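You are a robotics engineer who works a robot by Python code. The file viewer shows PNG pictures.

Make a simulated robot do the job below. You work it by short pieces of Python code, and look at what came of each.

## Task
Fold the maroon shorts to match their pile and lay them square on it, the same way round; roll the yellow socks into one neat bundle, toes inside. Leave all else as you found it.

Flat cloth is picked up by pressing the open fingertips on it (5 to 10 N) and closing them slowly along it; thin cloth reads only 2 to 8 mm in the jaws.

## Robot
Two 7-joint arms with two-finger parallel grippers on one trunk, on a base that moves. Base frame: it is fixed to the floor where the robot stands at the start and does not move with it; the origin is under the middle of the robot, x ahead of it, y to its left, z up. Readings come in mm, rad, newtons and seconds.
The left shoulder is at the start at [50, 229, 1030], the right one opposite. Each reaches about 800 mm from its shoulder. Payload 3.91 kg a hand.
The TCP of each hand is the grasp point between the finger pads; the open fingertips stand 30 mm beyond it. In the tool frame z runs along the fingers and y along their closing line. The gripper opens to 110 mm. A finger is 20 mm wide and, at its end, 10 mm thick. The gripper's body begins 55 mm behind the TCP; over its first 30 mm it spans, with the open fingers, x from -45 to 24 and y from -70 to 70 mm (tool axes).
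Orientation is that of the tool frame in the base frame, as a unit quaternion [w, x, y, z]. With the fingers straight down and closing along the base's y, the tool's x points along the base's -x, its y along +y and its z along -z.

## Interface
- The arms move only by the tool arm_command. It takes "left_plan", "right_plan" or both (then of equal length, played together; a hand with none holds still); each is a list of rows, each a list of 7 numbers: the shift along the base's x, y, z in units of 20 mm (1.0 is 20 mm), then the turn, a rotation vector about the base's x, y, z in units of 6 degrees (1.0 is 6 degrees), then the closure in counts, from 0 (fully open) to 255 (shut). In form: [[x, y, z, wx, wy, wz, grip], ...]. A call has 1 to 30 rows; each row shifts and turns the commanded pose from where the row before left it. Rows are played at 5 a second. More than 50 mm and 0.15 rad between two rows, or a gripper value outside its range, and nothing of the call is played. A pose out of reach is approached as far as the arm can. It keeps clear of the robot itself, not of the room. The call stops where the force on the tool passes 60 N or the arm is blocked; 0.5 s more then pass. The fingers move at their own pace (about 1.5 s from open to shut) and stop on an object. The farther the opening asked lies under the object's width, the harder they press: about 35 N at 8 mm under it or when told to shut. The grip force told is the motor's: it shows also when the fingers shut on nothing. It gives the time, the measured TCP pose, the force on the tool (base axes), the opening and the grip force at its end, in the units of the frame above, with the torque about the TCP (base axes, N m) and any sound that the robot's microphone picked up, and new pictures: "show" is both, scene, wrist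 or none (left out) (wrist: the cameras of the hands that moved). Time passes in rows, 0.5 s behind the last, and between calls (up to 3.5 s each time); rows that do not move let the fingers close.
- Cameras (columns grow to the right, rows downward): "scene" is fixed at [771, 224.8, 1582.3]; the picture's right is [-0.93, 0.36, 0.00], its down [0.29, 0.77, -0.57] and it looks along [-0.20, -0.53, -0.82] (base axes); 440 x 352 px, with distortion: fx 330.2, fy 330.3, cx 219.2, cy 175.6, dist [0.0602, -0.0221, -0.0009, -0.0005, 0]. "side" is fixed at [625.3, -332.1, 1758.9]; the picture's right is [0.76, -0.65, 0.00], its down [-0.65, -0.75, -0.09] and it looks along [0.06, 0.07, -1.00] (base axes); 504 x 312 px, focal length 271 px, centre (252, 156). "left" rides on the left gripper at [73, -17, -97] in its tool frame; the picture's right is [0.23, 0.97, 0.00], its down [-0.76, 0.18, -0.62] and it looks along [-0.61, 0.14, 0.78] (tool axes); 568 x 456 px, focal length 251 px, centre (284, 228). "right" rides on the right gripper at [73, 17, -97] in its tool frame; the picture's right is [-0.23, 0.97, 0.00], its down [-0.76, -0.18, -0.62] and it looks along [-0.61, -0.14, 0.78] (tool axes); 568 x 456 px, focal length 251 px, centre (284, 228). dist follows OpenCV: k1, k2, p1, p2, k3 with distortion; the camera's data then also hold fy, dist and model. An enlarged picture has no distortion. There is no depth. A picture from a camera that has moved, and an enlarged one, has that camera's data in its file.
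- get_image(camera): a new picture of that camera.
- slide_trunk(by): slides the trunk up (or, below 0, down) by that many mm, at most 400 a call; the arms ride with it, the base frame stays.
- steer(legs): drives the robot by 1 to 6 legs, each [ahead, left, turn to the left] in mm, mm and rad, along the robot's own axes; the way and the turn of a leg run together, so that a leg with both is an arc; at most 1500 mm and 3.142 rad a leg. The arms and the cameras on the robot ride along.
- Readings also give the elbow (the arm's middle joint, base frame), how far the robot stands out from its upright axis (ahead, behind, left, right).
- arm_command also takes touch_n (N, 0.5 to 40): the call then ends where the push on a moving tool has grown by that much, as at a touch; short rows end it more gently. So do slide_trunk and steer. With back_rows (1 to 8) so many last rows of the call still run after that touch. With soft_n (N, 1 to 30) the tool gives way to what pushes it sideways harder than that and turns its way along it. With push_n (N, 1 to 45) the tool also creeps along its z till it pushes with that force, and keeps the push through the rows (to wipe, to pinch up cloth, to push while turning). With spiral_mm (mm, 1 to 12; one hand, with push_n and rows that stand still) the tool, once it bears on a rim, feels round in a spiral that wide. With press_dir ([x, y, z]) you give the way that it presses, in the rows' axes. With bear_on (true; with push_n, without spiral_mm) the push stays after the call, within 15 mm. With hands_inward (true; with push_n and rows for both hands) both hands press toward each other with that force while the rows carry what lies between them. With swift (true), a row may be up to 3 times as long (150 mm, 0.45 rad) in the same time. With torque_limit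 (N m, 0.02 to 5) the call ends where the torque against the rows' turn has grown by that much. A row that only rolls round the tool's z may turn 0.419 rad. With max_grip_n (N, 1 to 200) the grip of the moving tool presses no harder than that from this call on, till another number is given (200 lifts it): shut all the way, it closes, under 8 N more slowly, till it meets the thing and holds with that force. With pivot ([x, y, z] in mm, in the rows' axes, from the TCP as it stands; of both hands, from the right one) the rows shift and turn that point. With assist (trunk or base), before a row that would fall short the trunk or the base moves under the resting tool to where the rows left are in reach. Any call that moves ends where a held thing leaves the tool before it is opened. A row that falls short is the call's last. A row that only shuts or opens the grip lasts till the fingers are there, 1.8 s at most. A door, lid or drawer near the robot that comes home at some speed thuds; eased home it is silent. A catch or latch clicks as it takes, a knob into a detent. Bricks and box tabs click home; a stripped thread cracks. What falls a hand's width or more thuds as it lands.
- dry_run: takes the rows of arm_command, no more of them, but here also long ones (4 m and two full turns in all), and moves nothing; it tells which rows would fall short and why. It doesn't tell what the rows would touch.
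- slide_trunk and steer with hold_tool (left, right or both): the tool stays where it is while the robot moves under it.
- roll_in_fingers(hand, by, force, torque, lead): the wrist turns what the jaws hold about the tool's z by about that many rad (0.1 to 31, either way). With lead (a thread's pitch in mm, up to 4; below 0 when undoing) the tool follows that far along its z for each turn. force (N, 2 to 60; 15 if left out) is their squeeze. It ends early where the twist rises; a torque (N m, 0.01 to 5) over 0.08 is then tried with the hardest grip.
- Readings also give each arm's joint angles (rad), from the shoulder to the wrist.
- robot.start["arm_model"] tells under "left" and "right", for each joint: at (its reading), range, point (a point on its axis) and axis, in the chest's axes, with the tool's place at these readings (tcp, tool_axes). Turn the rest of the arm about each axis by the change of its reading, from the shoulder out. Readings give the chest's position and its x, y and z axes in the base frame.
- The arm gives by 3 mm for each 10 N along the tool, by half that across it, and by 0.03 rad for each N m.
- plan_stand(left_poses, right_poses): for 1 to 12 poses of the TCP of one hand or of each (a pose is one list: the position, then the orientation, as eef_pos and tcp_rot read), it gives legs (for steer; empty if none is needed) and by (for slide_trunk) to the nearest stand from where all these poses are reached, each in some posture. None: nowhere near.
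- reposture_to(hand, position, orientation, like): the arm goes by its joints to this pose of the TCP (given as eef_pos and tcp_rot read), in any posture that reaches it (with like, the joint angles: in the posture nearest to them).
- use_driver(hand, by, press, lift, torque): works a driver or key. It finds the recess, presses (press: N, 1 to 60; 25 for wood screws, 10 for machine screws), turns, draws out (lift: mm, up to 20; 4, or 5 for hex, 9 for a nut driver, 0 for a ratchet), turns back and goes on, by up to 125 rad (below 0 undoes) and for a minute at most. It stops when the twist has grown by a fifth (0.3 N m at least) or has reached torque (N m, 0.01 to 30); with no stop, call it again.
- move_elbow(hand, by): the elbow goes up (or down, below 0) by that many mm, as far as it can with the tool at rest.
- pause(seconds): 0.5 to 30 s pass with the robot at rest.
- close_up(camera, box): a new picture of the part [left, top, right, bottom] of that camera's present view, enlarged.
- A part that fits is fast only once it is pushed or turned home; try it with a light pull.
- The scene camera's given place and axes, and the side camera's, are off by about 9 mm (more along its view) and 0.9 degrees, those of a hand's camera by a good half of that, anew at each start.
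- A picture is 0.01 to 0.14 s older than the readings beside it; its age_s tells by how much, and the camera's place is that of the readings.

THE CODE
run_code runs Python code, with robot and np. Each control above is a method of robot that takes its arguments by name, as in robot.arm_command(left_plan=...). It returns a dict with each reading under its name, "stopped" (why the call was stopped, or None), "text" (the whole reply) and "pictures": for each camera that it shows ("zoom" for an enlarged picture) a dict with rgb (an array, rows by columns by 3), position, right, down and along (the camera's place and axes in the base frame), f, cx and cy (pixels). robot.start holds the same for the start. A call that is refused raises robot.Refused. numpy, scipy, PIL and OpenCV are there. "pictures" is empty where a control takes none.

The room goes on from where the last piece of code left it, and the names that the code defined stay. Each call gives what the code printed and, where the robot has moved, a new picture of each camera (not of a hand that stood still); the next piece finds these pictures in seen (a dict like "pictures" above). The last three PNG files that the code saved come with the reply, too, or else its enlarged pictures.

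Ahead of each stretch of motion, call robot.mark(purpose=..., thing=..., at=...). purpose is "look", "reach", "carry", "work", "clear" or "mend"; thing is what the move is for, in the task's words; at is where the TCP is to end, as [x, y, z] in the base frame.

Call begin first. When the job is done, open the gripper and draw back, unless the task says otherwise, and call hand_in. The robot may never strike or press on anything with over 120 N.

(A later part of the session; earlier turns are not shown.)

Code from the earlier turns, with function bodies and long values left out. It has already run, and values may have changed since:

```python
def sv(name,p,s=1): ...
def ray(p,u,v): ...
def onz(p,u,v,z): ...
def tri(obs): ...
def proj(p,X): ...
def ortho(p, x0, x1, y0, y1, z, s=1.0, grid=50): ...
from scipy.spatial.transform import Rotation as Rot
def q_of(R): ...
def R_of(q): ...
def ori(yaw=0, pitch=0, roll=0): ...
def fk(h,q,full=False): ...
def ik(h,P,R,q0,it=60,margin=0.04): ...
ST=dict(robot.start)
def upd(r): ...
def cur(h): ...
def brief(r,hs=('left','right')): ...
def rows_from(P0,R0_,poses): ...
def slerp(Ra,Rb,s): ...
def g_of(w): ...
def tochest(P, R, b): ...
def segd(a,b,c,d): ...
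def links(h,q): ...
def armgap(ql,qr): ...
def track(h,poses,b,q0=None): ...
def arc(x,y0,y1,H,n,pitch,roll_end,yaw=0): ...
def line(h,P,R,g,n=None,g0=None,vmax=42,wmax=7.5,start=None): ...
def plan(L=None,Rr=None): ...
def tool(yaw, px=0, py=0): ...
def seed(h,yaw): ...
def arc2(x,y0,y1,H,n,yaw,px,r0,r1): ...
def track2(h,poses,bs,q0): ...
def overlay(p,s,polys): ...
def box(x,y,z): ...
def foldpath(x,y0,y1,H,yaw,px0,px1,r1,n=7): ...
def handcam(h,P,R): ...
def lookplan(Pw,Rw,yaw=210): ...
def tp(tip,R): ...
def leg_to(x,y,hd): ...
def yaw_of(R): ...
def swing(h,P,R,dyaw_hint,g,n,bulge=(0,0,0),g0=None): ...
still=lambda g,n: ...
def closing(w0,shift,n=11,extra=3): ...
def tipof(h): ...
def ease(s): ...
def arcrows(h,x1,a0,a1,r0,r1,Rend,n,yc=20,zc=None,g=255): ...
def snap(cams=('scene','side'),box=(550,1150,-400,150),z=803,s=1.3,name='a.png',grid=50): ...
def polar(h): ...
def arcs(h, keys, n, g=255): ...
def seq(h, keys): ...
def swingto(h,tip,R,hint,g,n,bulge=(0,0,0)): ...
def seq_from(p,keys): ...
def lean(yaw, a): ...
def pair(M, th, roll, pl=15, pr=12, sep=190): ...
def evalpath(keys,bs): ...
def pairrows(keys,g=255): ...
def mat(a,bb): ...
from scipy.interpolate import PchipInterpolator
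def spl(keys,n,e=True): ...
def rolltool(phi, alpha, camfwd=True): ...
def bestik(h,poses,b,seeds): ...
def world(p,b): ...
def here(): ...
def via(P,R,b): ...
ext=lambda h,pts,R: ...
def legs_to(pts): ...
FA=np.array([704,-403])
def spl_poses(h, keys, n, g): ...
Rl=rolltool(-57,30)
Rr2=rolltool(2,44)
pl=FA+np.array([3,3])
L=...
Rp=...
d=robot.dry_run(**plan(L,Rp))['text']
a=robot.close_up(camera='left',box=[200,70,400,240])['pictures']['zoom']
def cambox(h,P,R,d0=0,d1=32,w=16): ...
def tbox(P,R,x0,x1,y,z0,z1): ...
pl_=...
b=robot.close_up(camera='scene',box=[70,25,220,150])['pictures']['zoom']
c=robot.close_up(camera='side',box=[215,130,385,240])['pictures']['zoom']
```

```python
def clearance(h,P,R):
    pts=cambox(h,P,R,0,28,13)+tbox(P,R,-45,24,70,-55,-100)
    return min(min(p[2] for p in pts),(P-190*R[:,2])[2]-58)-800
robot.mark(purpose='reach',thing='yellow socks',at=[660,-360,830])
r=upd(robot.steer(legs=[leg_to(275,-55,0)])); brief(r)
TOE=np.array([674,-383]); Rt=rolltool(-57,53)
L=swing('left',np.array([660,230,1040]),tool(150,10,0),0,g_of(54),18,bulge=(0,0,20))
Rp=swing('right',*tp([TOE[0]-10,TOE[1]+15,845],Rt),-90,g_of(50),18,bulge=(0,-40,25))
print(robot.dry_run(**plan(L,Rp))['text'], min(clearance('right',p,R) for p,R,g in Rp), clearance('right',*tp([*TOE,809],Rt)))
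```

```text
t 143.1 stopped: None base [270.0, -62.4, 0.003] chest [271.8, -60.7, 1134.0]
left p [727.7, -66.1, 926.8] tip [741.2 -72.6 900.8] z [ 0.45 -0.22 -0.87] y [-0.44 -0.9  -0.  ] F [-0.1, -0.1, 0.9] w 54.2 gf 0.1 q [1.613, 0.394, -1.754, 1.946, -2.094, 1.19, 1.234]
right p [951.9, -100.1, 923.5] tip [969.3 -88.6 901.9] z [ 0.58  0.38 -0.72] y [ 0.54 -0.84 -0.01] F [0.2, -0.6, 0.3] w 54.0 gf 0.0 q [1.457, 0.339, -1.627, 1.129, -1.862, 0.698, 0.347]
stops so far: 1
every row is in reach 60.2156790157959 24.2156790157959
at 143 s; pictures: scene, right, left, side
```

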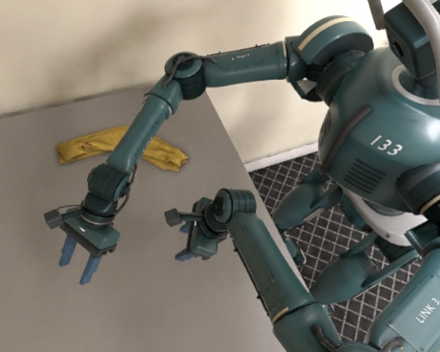

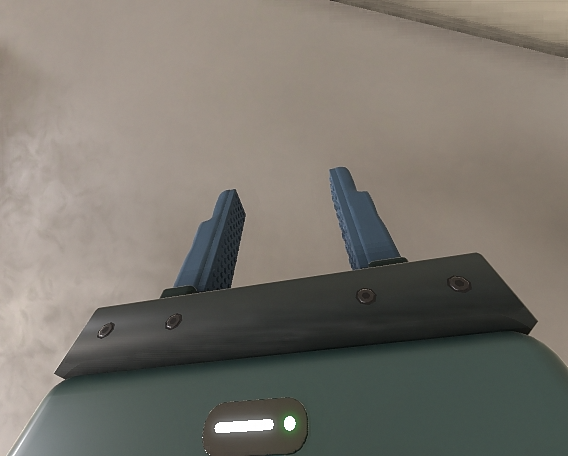

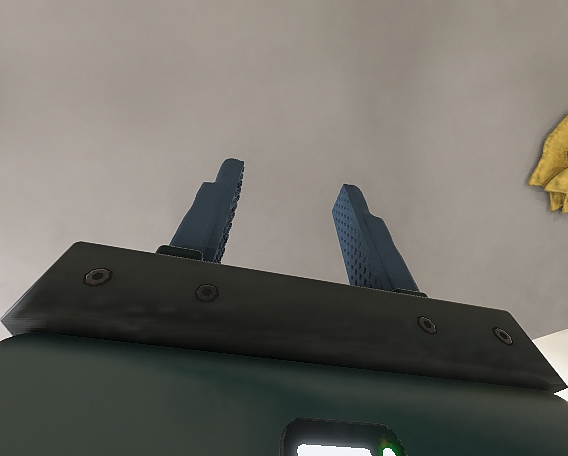

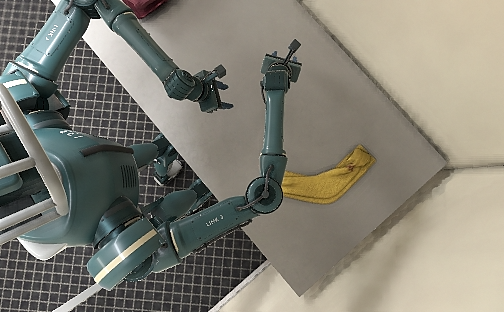

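```python
robot.mark(purpose='reach',thing='yellow socks',at=Rp[-1][0].round().tolist())
r=upd(robot.arm_command(**plan(L,Rp))); brief(r); print(r['right_elbow'])
def fingers(P,R,w):
    out=[]
    for sg in(-1,1):
        out.append(([P+R@np.array([a,sg*(w/2+b),30]) for a,b in((-10,0),(10,0),(10,10),(-10,10),(-10,0))],(255,0,255)))
    return out
a=robot.close_up(camera='right',box=[170,60,410,270])['pictures']['zoom']
sv('a.png',overlay(a,2,fingers(*tp([*TOE,809],Rt),50)))
snap(box=(600,1060,-660,-280),z=805,s=1.6,name='b.png')
```

```text
t 147.8 stopped: None base [269.9, -62.3, 0.003] chest [271.5, -60.1, 1134.6]
left p [661.0, 230.7, 1038.1] tip [ 666.1  230.7 1008.5] z [ 0.17  0.   -0.99] y [-0.49 -0.87 -0.09] F [-0.2, 0.1, 0.8] w 54.2 gf 0.1 q [1.925, 1.234, -1.642, 2.149, -1.468, 1.621, 0.391]
right p [651.2, -349.2, 861.2] tip [ 664.2 -369.3  843.1] z [ 0.43 -0.67 -0.6 ] y [-0.84 -0.54  0.  ] F [0.4, 0.1, -0.3] w 49.9 gf 0.0 q [1.449, 0.791, -2.068, 2.246, -2.52, 1.976, 2.559]
left joints allow a turn about the tool's z of: [3.316, -2.618] | right joints allow a turn about the tool's z of: [0.524, -5.76] | stops so far: 1
[552.1, -498.2, 1095.0]
at 148 s; pictures: scene, right, left, side, a.png, b.png
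```

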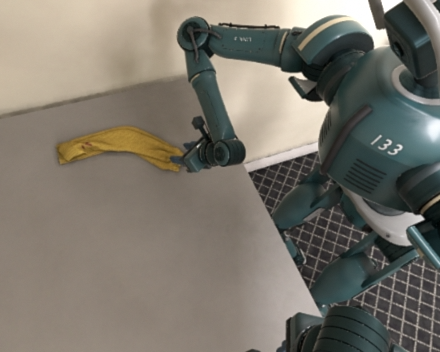

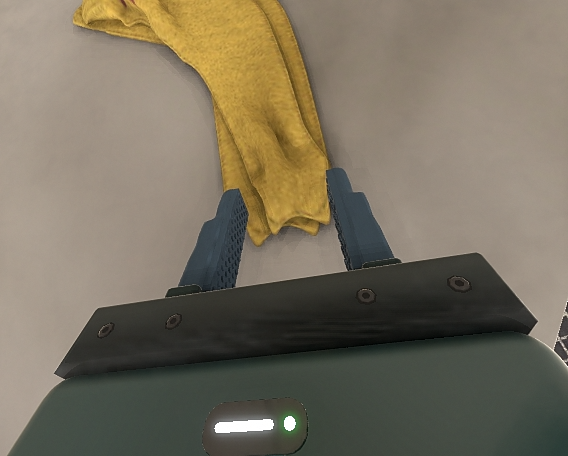

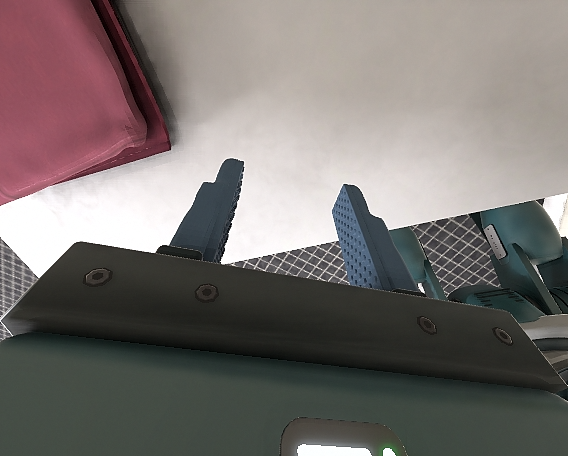

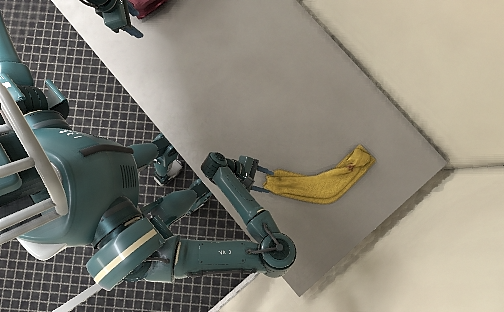

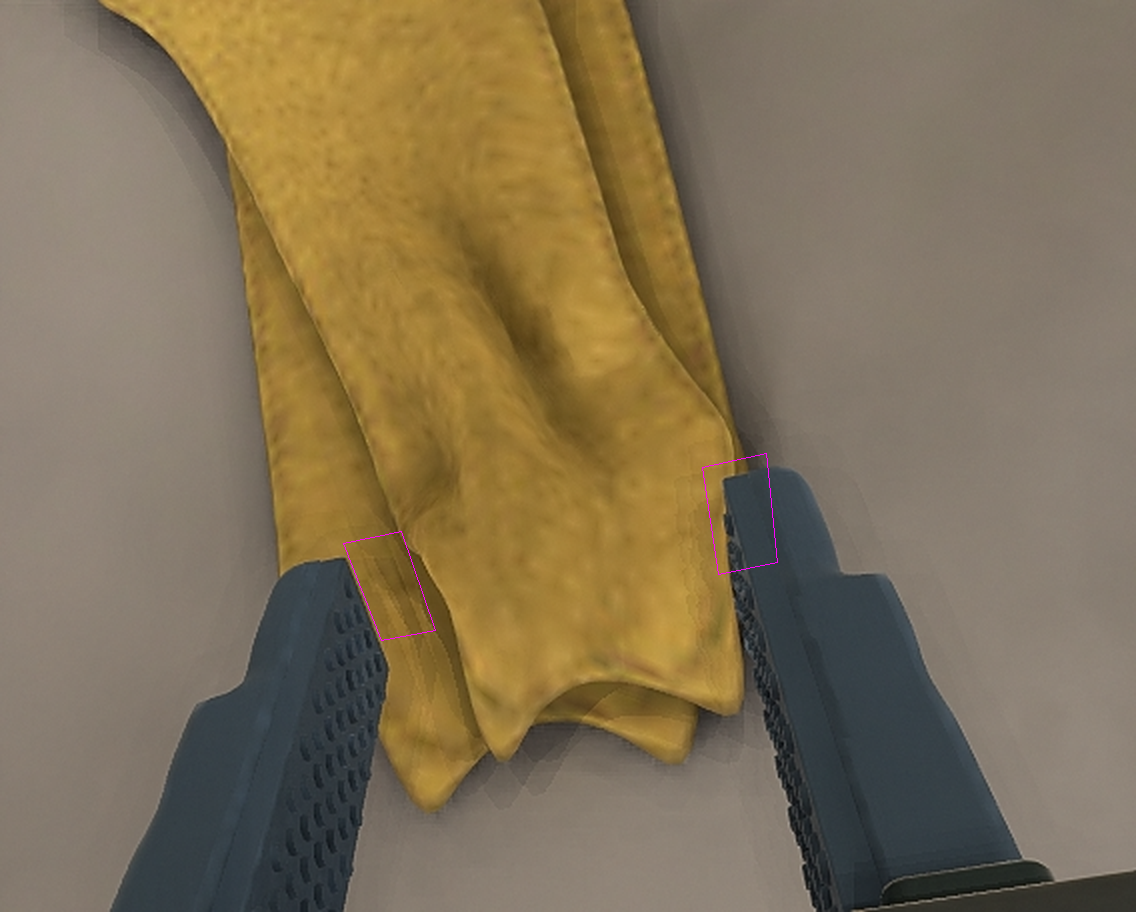

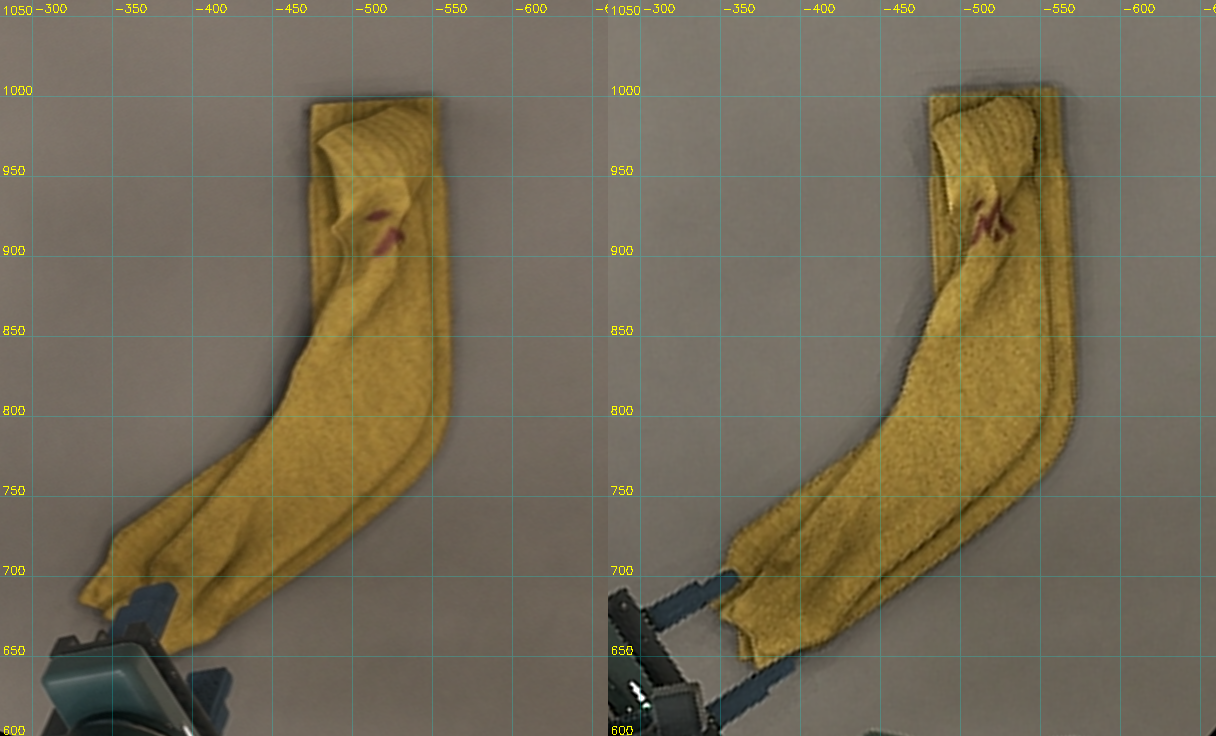

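```python
TOE=np.array([675,-382]); G44=g_of(44)
down=seq('right',[([*TOE,812],Rt,G44,4)])
def dirv(phi): return np.array([np.cos(np.radians(phi)),np.sin(np.radians(phi))])
P1=np.array([712,-215]);ph=-72;u=dirv(ph)
keys=[[*TOE,809,-57,53],[672,-362,826,-59,53],[690,-290,832,-66,52],[*P1,826,ph,50]]
drag=spl_poses('right',keys,12,255)
keys=[[*P1,826,ph,50],[*(P1+u*10),838,ph,25],[*(P1+u*28),843,ph,0],[*(P1+u*46),834,ph,-28],[*(P1+u*57),818,ph,-53]]
def stroke(keys,n,g):
    K=np.array(keys,float); t=(K[0,4]-K[:,4])/(K[0,4]-K[-1,4]); f=PchipInterpolator(t,K); out=[]
    for i in range(1,n+1):
        s=i/n; k=f(0.8*s+0.2*(1-np.cos(np.pi*s))/2); out.append(tp(k[:3],rolltool(k[3],k[4]))+(g,))
    return out
st=stroke(keys,14,255)
print(robot.dry_run(**plan(None,down+drag+st))['text'], min(clearance('right',p,R) for p,R,g in down+drag+st))
```

```text
every row is in reach 20.148131213275406
at 148 s; pictures: scene, side
```

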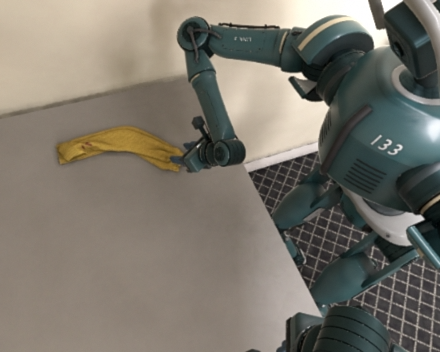

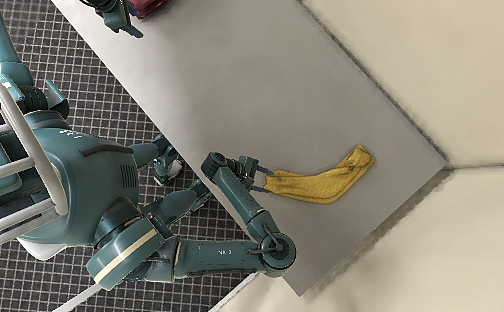

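```python
robot.mark(purpose='reach',thing='yellow socks',at=down[-1][0].round().tolist())
r=upd(robot.arm_command(**plan(None,down)))
r=upd(robot.arm_command(right_plan=still(G44,4),push_n=7,press_dir=[0,0,-1])); brief(r,('right',))
if r['right_contact_force'][2]>4:
    robot.mark(purpose='work',thing='yellow socks',at=r['right_eef_pos'])
    r=upd(robot.arm_command(right_plan=closing(44,(0,0),n=6,extra=1),push_n=7,press_dir=[0,0,-1])); brief(r,('right',))
    a=robot.close_up(camera='right',box=[170,60,410,270])['pictures']['zoom']; sv('a.png',a,1.5)
    if r['right_gripper_width']>2:
        drag=spl_poses('right',[[*tipof('right'),-57,53],[672,-362,826,-59,53],[690,-290,832,-66,52],[*P1,826,ph,50]],12,255)
        robot.mark(purpose='carry',thing='yellow socks',at=drag[-1][0].round().tolist())
        r=upd(robot.arm_command(**plan(None,drag))); brief(r,('right',))
        snap(box=(600,1020,-560,-120),z=805,s=1.7,name='b.png')
```

```text
t 150.0 stopped: None base [269.9, -62.3, 0.003] chest [271.0, -59.8, 1134.7]
right p [660.8, -362.9, 829.0] tip [ 673.9 -383.1  811.1] z [ 0.44 -0.67 -0.6 ] y [-0.84 -0.54 -0.  ] F [-1.3, -0.6, 7.1] w 44.3 gf 0.5 q [1.395, 0.794, -2.108, 2.15, -2.602, 1.89, 2.553]
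right joints allow a turn about the tool's z of: [0.698, -5.76] | stops so far: 1
t 157.4 stopped: None base [269.9, -62.3, 0.003] chest [271.1, -59.8, 1134.6]
right p [661.3, -363.9, 828.4] tip [ 674.4 -384.2  810.6] z [ 0.44 -0.68 -0.59] y [-0.84 -0.54  0.  ] F [-2.1, -1.0, 7.6] w 7.8 gf 4.7 q [1.393, 0.794, -2.11, 2.15, -2.606, 1.895, 2.553]
right joints allow a turn about the tool's z of: [0.698, -5.76] | stops so far: 1
t 160.3 stopped: None base [270.0, -62.3, 0.003] chest [271.5, -60.1, 1134.9]
right p [704.2, -192.4, 841.5] tip [ 711.4 -214.   822. ] z [ 0.24 -0.72 -0.65] y [-0.95 -0.31 -0.  ] F [-0.8, 0.0, -0.1] w 5.3 gf 34.5 q [1.538, 0.141, -2.087, 1.653, -1.936, 1.874, 2.829]
right joints allow a turn about the tool's z of: [0.175, -5.76] | stops so far: 1
at 161 s; pictures: scene, right, side, a.png, b.png
```

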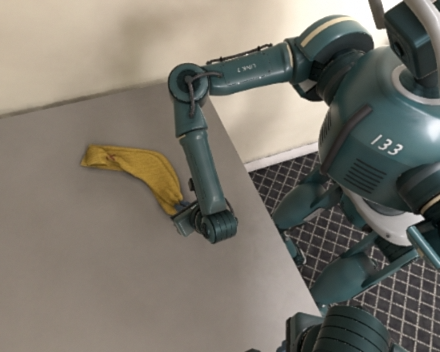

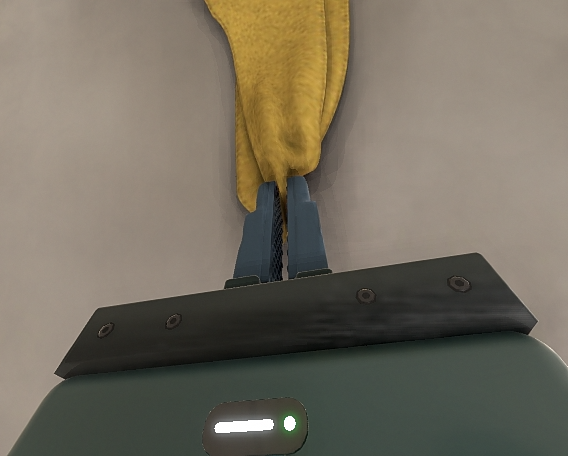

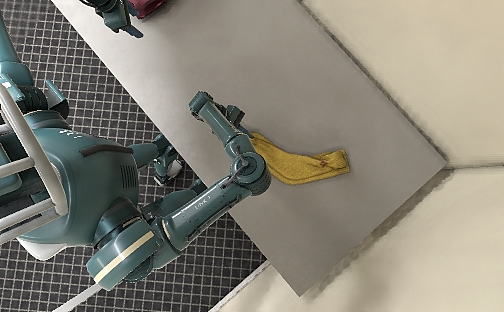

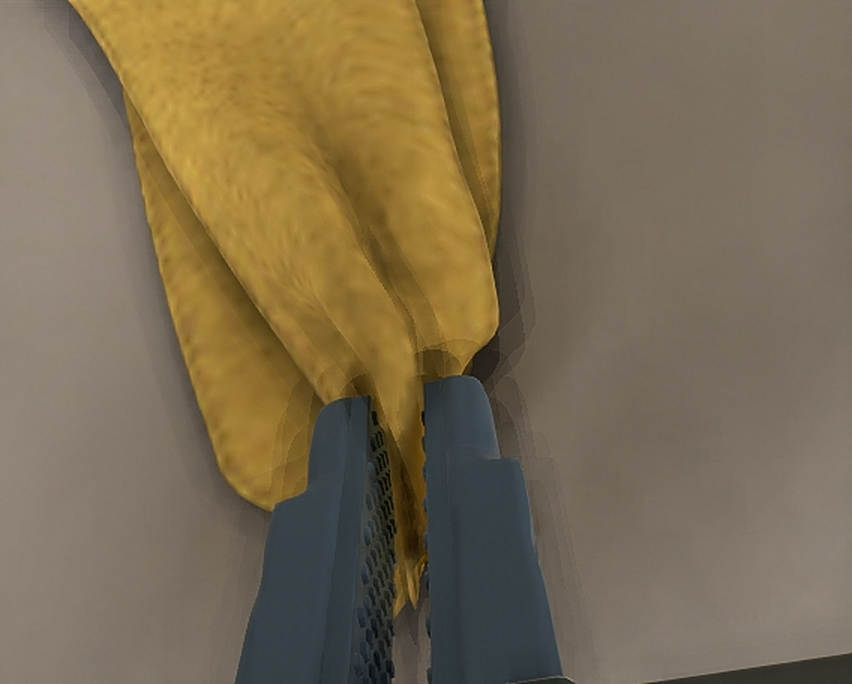

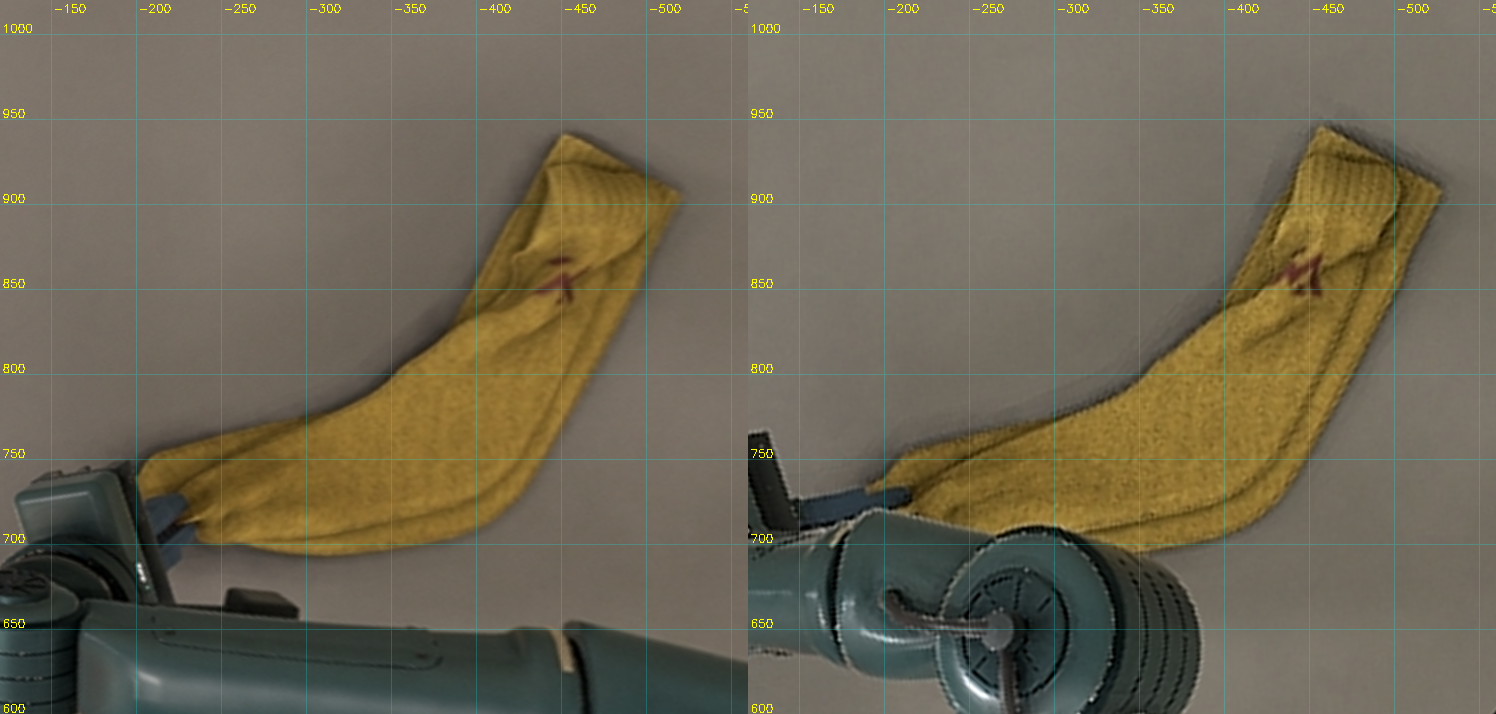

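```python
t0=tipof('right'); Pp=t0[:2]; u=dirv(-68)
keys=[[*t0,-72,50],[*(Pp+u*10),837,-73,25],[*(Pp+u*28),842,-75,0],[*(Pp+u*46),833,-77,-28],[*(Pp+u*57),819,-78,-54]]
st=stroke(keys,15,255)
d=robot.dry_run(**plan(None,st))['text']; print(d,min(clearance('right',p,R) for p,R,g in st))
def look(name='a.png',box=(640,900,-420,-160),s=2.6,z=812):
    snap(box=box,z=z,s=s,name=name,grid=20)
    a=robot.close_up(camera='right',box=[140,40,440,280])['pictures']['zoom']; sv('h.png',a,1.8); return a
if 'every row' in d:
    robot.mark(purpose='work',thing='yellow socks',at=st[-1][0].round().tolist())
    r=upd(robot.arm_command(**plan(None,st))); brief(r,('right',)); look()
```

```text
every row is in reach 18.11477586284434
t 164.5 stopped: None base [270.0, -62.3, 0.003] chest [271.5, -59.9, 1134.9]
right p [737.3, -289.5, 838.2] tip [ 732.3 -265.7  820.6] z [-0.17  0.79 -0.59] y [-0.98 -0.21 -0.  ] F [-0.2, 0.2, 2.3] w 5.2 gf 35.1 q [1.086, 0.946, -1.422, 1.314, -0.785, 1.253, 1.405]
right joints allow a turn about the tool's z of: [1.745, -4.538] | stops so far: 1
at 166 s; pictures: scene, right, side, a.png, h.png
```

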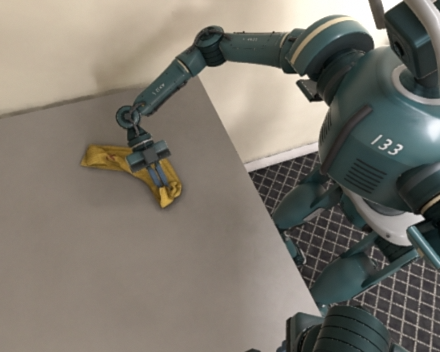

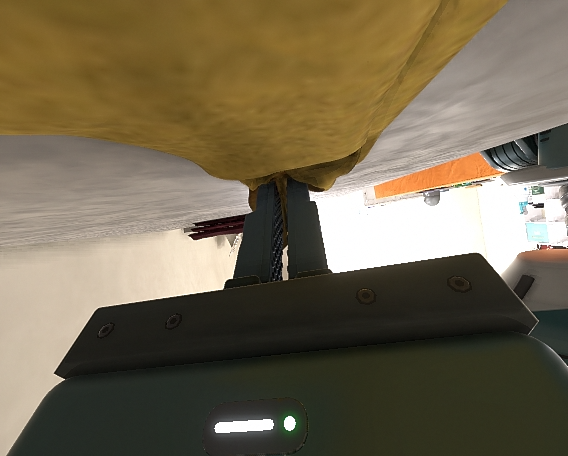

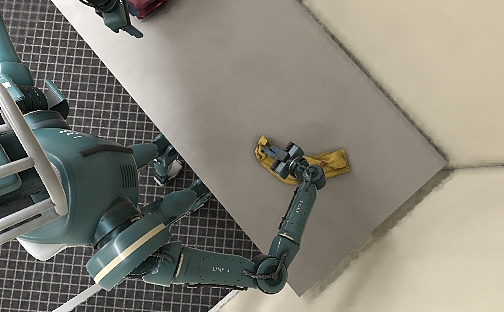

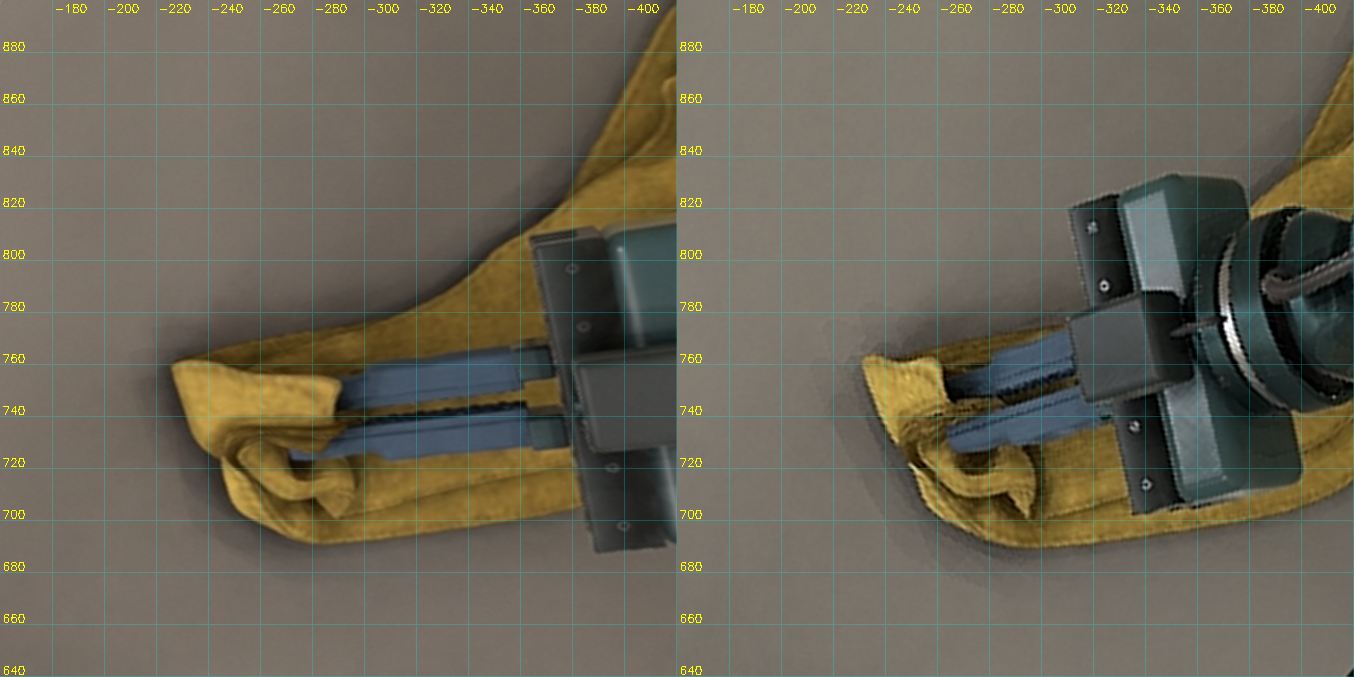

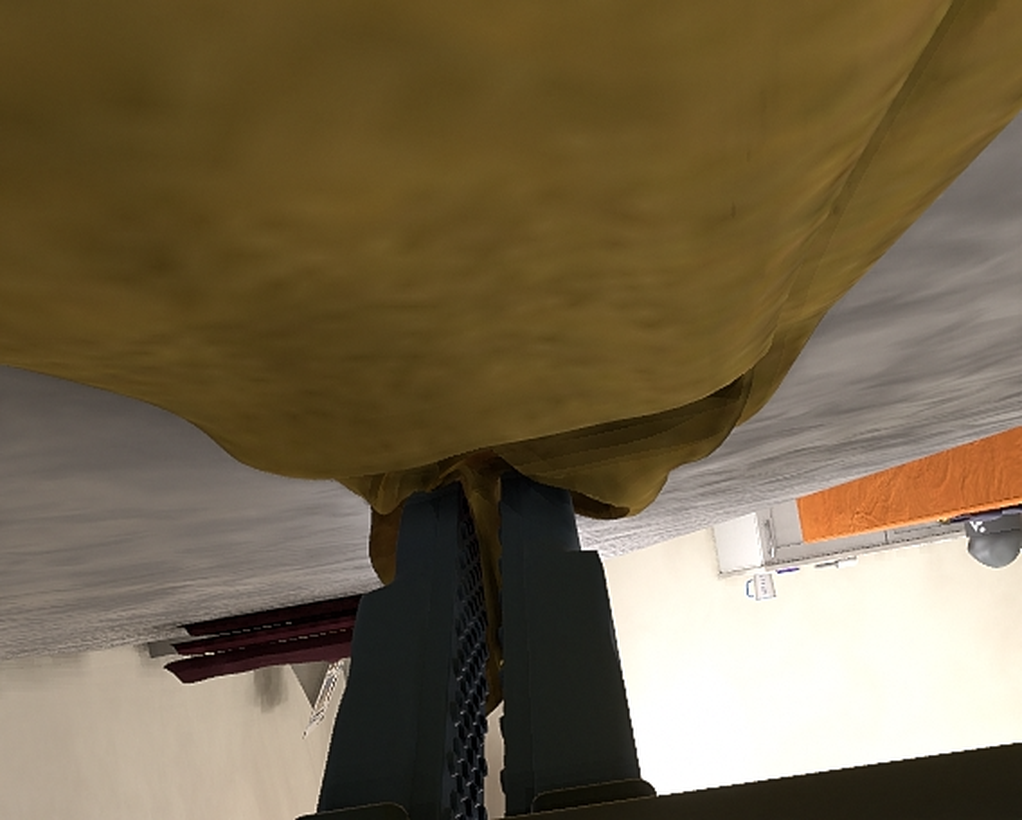

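```python
print(ST['right_moment'],ST['right_contact_force'])
P,R=cur('right'); print(handcam('right',P,R)['position'],np.array(cambox('right',P,R,0,28,13)).min(0))
```

```text
[0.08, 0.01, 0.04] [-0.2, 0.2, 2.3]
[ 746.19 -411.18  835.29] [ 731.06 -440.38  819.12]
at 166 s; pictures: none, as the robot has not moved
```

```python
t0=tipof('right');Rc=cur('right')[1];u=np.r_[dirv(-78),0]
Rp=seq('right',[(t0+[0,0,1],Rc,g_of(18),1),(t0+u*3+[0,0,3],Rc,g_of(30),2),(t0+u*42+[0,0,14],Rc,g_of(32),4)])
Rp+=[tp(k[:3],rolltool(k[3],k[4]))+(g_of(60),) for k in spl([[*(t0+u*42+[0,0,14]),-78,-54],[*(t0+u*48+[0,0,45]),-77,-35],[732,-262,885,-76,10]],9)]
d=robot.dry_run(**plan(None,Rp))['text']; print(d)
if 'every row' in d:
    robot.mark(purpose='clear',thing='yellow socks',at=Rp[-1][0].round().tolist())
    r=upd(robot.arm_command(**plan(None,Rp))); brief(r,('right',)); HA=look()
```

```text
every row is in reach
Traceback (most recent call last):
  File "code80", line 8, in <module>
    r=upd(robot.arm_command(**plan(None,Rp))); brief(r,('right',)); HA=look()
          ~~~~~~~~~~~~~~~~~^^^^^^^^^^^^^^^^^
Refused: row 12 steps farther than a row can; nothing moved
at 166 s; pictures: scene, side
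```

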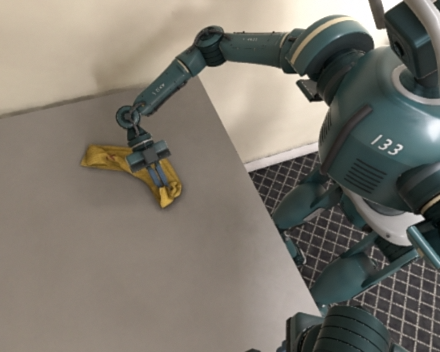

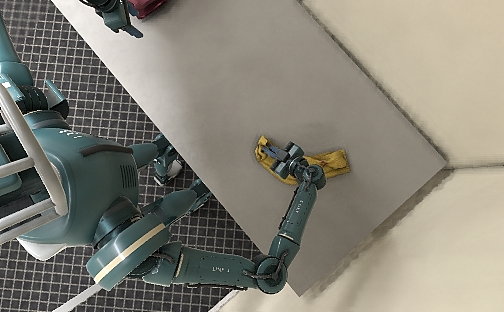

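```python
def path(keys,g,vs=30,ws=7.6,camfwd=True,soft=0.15):
    # keys: x,y,z,phi,alpha of the fingertips; rows are spaced by distance and angle
    K=np.array(keys,float); seg=np.maximum(np.linalg.norm(np.diff(K[:,:3],axis=0),axis=1)/vs,np.hypot(np.diff(K[:,3]),np.diff(K[:,4]))/ws)
    d=np.r_[0,np.cumsum(seg+1e-3)]; f=PchipInterpolator(d,K); n=int(np.ceil(d[-1]))
    while True:
        ks=[K[0]]+[f(d[-1]*((1-soft)*i/n+soft*(1-np.cos(np.pi*i/n))/2)) for i in range(1,n+1)]
        ps=[tp(k[:3],rolltool(k[3],k[4],camfwd)) for k in ks]
        if all(np.linalg.norm(Rot.from_matrix(b[1]@a[1].T).as_rotvec())<0.146 and np.linalg.norm(b[0]-a[0])<46 for a,b in zip(ps[:-1],ps[1:])): break
        n+=1
    return [p+(g,) for p in ps[1:]]
Rp=seq('right',[(t0+[0,0,1],Rc,g_of(18),1),(t0+u*3+[0,0,3],Rc,g_of(30),2),(t0+u*42+[0,0,14],Rc,g_of(32),4)])
Rp+=path([[*(t0+u*42+[0,0,14]),-78,-54],[*(t0+u*48+[0,0,45]),-77,-35],[732,-262,885,-76,10]],g_of(60))
r=upd(robot.arm_command(**plan(None,Rp))); brief(r,('right',)); HA=look()
```

```text
t 169.5 stopped: None base [270.0, -62.3, 0.003] chest [271.5, -60.3, 1134.3]
right p [731.7, -259.5, 914.3] tip [ 733.  -264.7  884.8] z [ 0.04 -0.17 -0.98] y [-0.97 -0.24 -0.  ] F [0.9, -0.3, -0.2] w 60.4 gf 0.0 q [1.616, 0.728, -1.733, 1.815, -1.689, 1.566, 2.428]
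right joints allow a turn about the tool's z of: [0.524, -5.411] | stops so far: 1
at 169 s; pictures: scene, right, side, a.png, h.png
```

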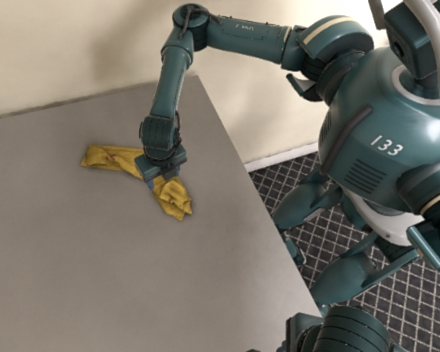

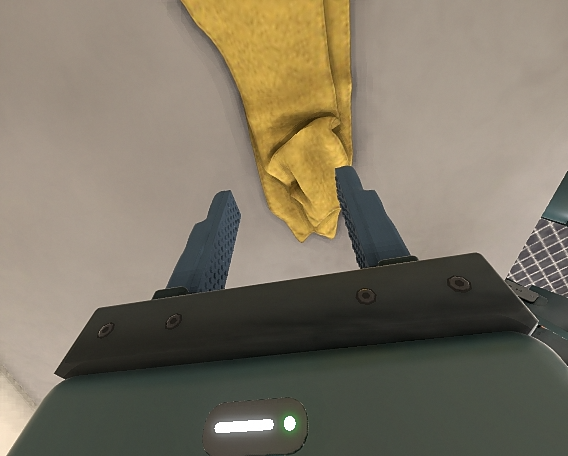

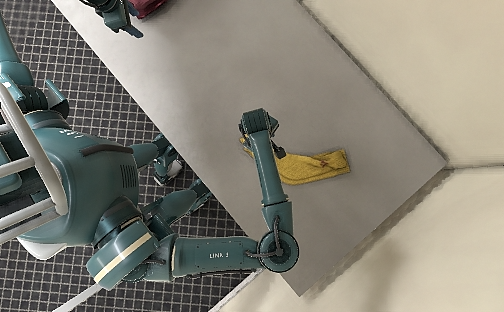

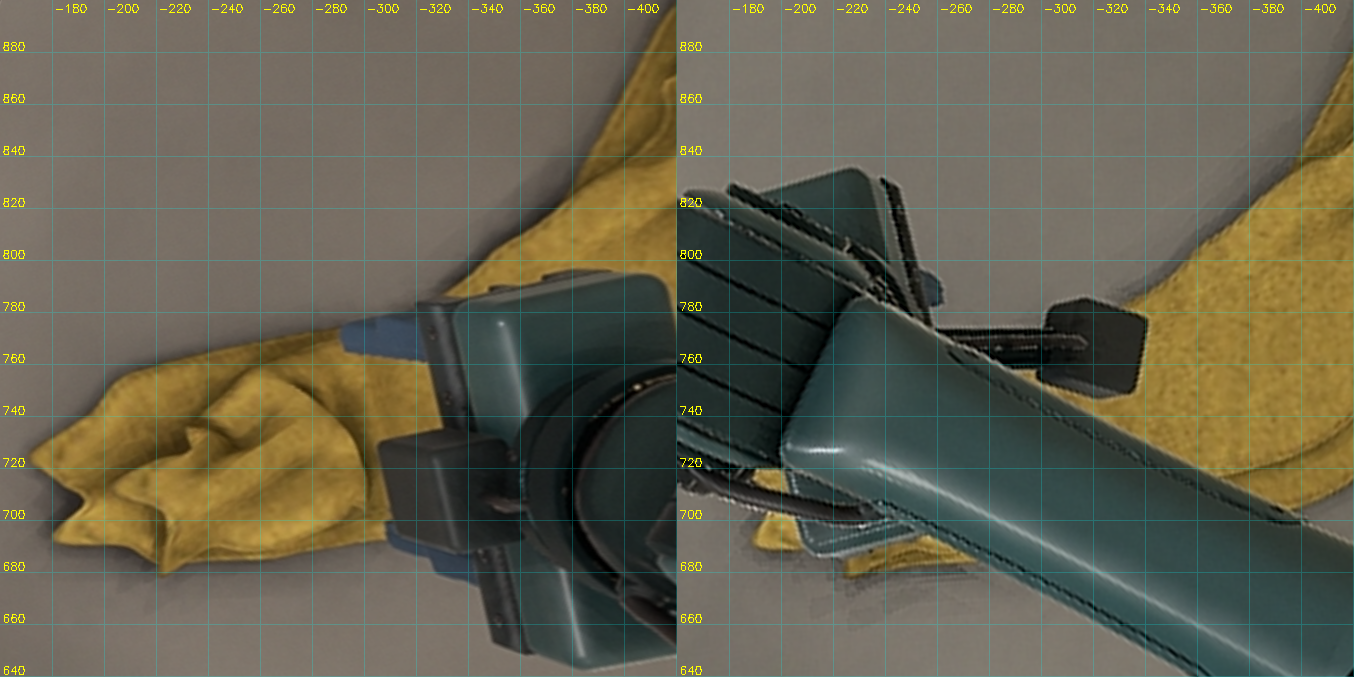

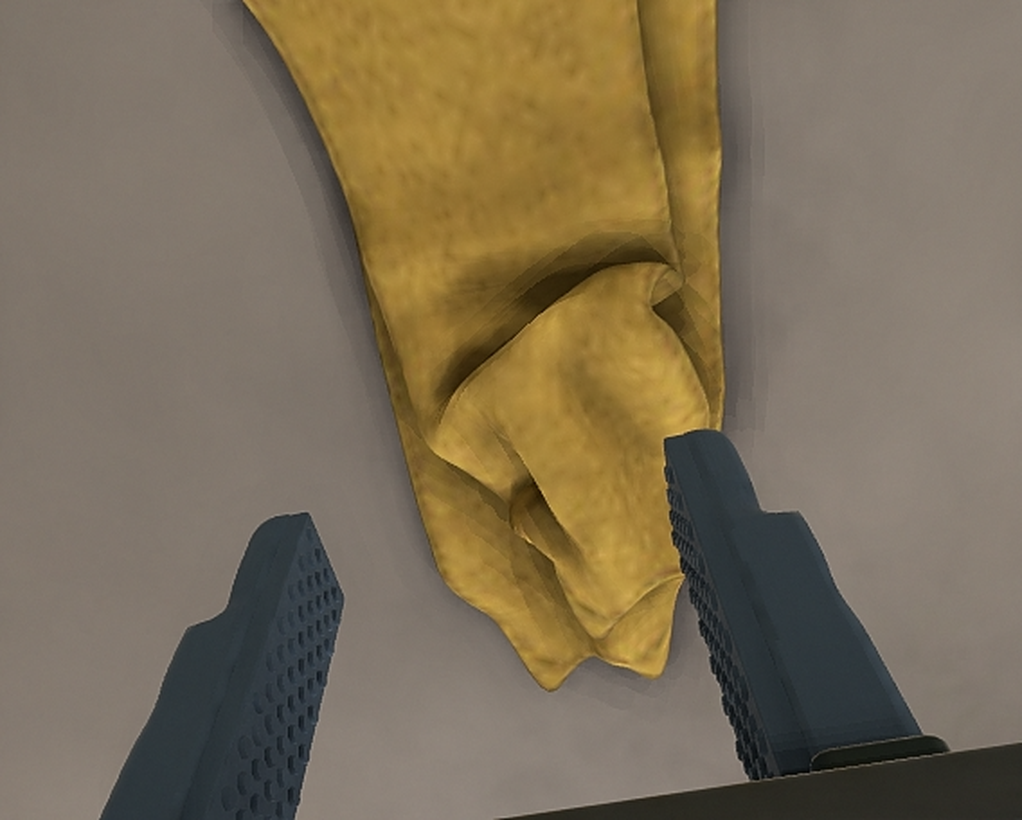

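```python
from scipy.optimize import least_squares
def chestb():
    c=ST['chest position']; return (c[0],c[1],np.degrees(ST['robot x, y, heading'][2]),c[2])
def fkw(h,q,b=None):
    b=b or chestb(); P,R,pts,_=fk(h,q,True); Rz=Rot.from_euler('z',b[2],degrees=True).as_matrix()
    return world(P,b),Rz@R,world(pts[3],b)
print(fkw('right',ST['right_joint angles'])[0],ST['right_eef_pos'])
def keypose(T,tau,q0=(0.5,1.0,-0.8,1.8),psi0=45):
    # forearm and fingers in one line; fingertips at T, sloping down by tau
    def f(q4):
        P,R,E=fkw('right',np.r_[q4,0,0,0]); return np.r_[(P+30*R[:,2]-T)/100,(R[2,2]+np.sin(np.radians(tau)))*3]
    s=least_squares(f,q0,bounds=([-1.1,-0.35,-2.5,0.3],[2.9,2.5,2.5,2.45])); return s.x,s.cost
for T,tau in(([760,-220,930],10),([800,-200,930],10),([800,-200,930],0),([780,-210,900],20),([760,-220,828],35),([800,-200,828],35)):
    q4,c=keypose(np.array(T,float),tau); P,R,E=fkw('right',np.r_[q4,-2.8,0,-2.95]); P2,R2,_=fkw('right',np.r_[q4,2.8,0,2.95])
    print(T,tau,q4,round(c,4),'psi',round(np.degrees(np.arctan2(R[1,2],R[0,2]))),'elbow',E.round(),'cam dir start',R[:,0],'end',R2[:,0])
```

```text
[ 731.59 -258.48  914.41] [731.7, -259.5, 914.3]
[760, -220, 930] 10 [ 0.48  1.21 -0.91  2.08] 0.0 psi 46 elbow [ 391. -573. 1030.] cam dir start [ 0.27 -0.47 -0.84] end [ 0.72 -0.69  0.05]
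[800, -200, 930] 10 [ 0.77  1.11 -1.16  1.95] 0.0 psi 47 elbow [ 436. -558. 1029.] cam dir start [ 0.31 -0.49 -0.81] end [ 0.73 -0.67  0.1 ]
[800, -200, 930] 0 [ 0.27  0.9  -0.65  1.95] 0.0 psi 40 elbow [ 393. -524.  943.] cam dir start [ 0.21 -0.25 -0.95] end [ 0.64 -0.75 -0.17]
[780, -210, 900] 20 [ 1.21  1.18 -1.68  1.98] 0.0 psi 50 elbow [ 450. -568. 1084.] cam dir start [ 0.33 -0.62 -0.71] end [ 0.79 -0.58  0.2 ]
[760, -220, 828] 35 [ 1.62  1.04 -2.26  1.91] 0.0 psi 54 elbow [ 493. -549. 1130.] cam dir start [ 0.35 -0.75 -0.56] end [ 0.87 -0.42  0.25]
[800, -200, 828] 35 [ 1.6   0.91 -2.22  1.79] 0.0 psi 52 elbow [ 525. -524. 1128.] cam dir start [ 0.41 -0.76 -0.51] end [ 0.87 -0.38  0.32]
at 169 s; pictures: none, as the robot has not moved
```

```python
look()
```

```text
at 169 s; pictures: a.png, h.png
```

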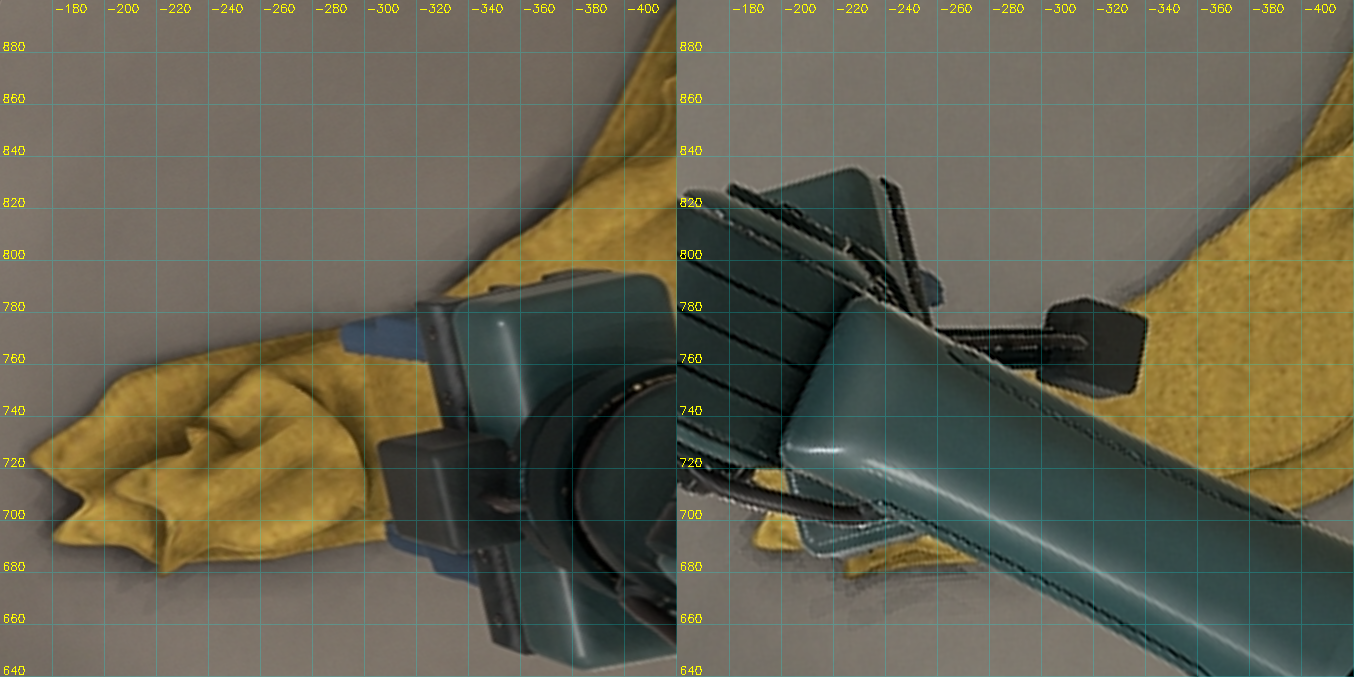

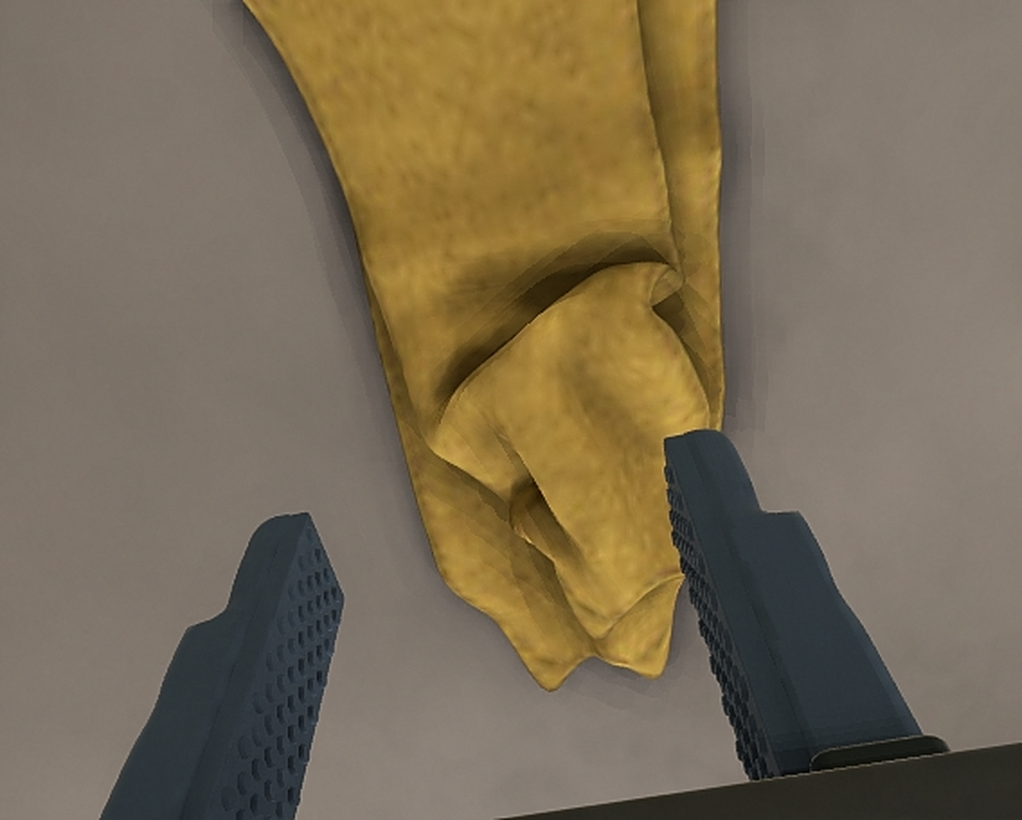

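```python
ph=robot.get_image(camera='right')['pictures']['right']
ps=robot.get_image(camera='scene')['pictures']['scene']
box=(660,800,-330,-150)
uv=proj(ps,np.array([[x,y,810] for x in box[:2] for y in box[2:]]))
pz=robot.close_up(camera='scene',box=[int(uv[:,0].min()),int(uv[:,1].min()),int(uv[:,0].max()),int(uv[:,1].max())])['pictures']['zoom']
hz=robot.close_up(camera='right',box=[190,60,400,270])['pictures']['zoom']
rows=[]
for z in (803,818):
    rows.append(np.hstack([ortho(pz,*box,z,4,20),ortho(hz,*box,z,4,20)]))
sv('a.png',np.vstack(rows))
```

```text
at 169 s; pictures: a.png
```

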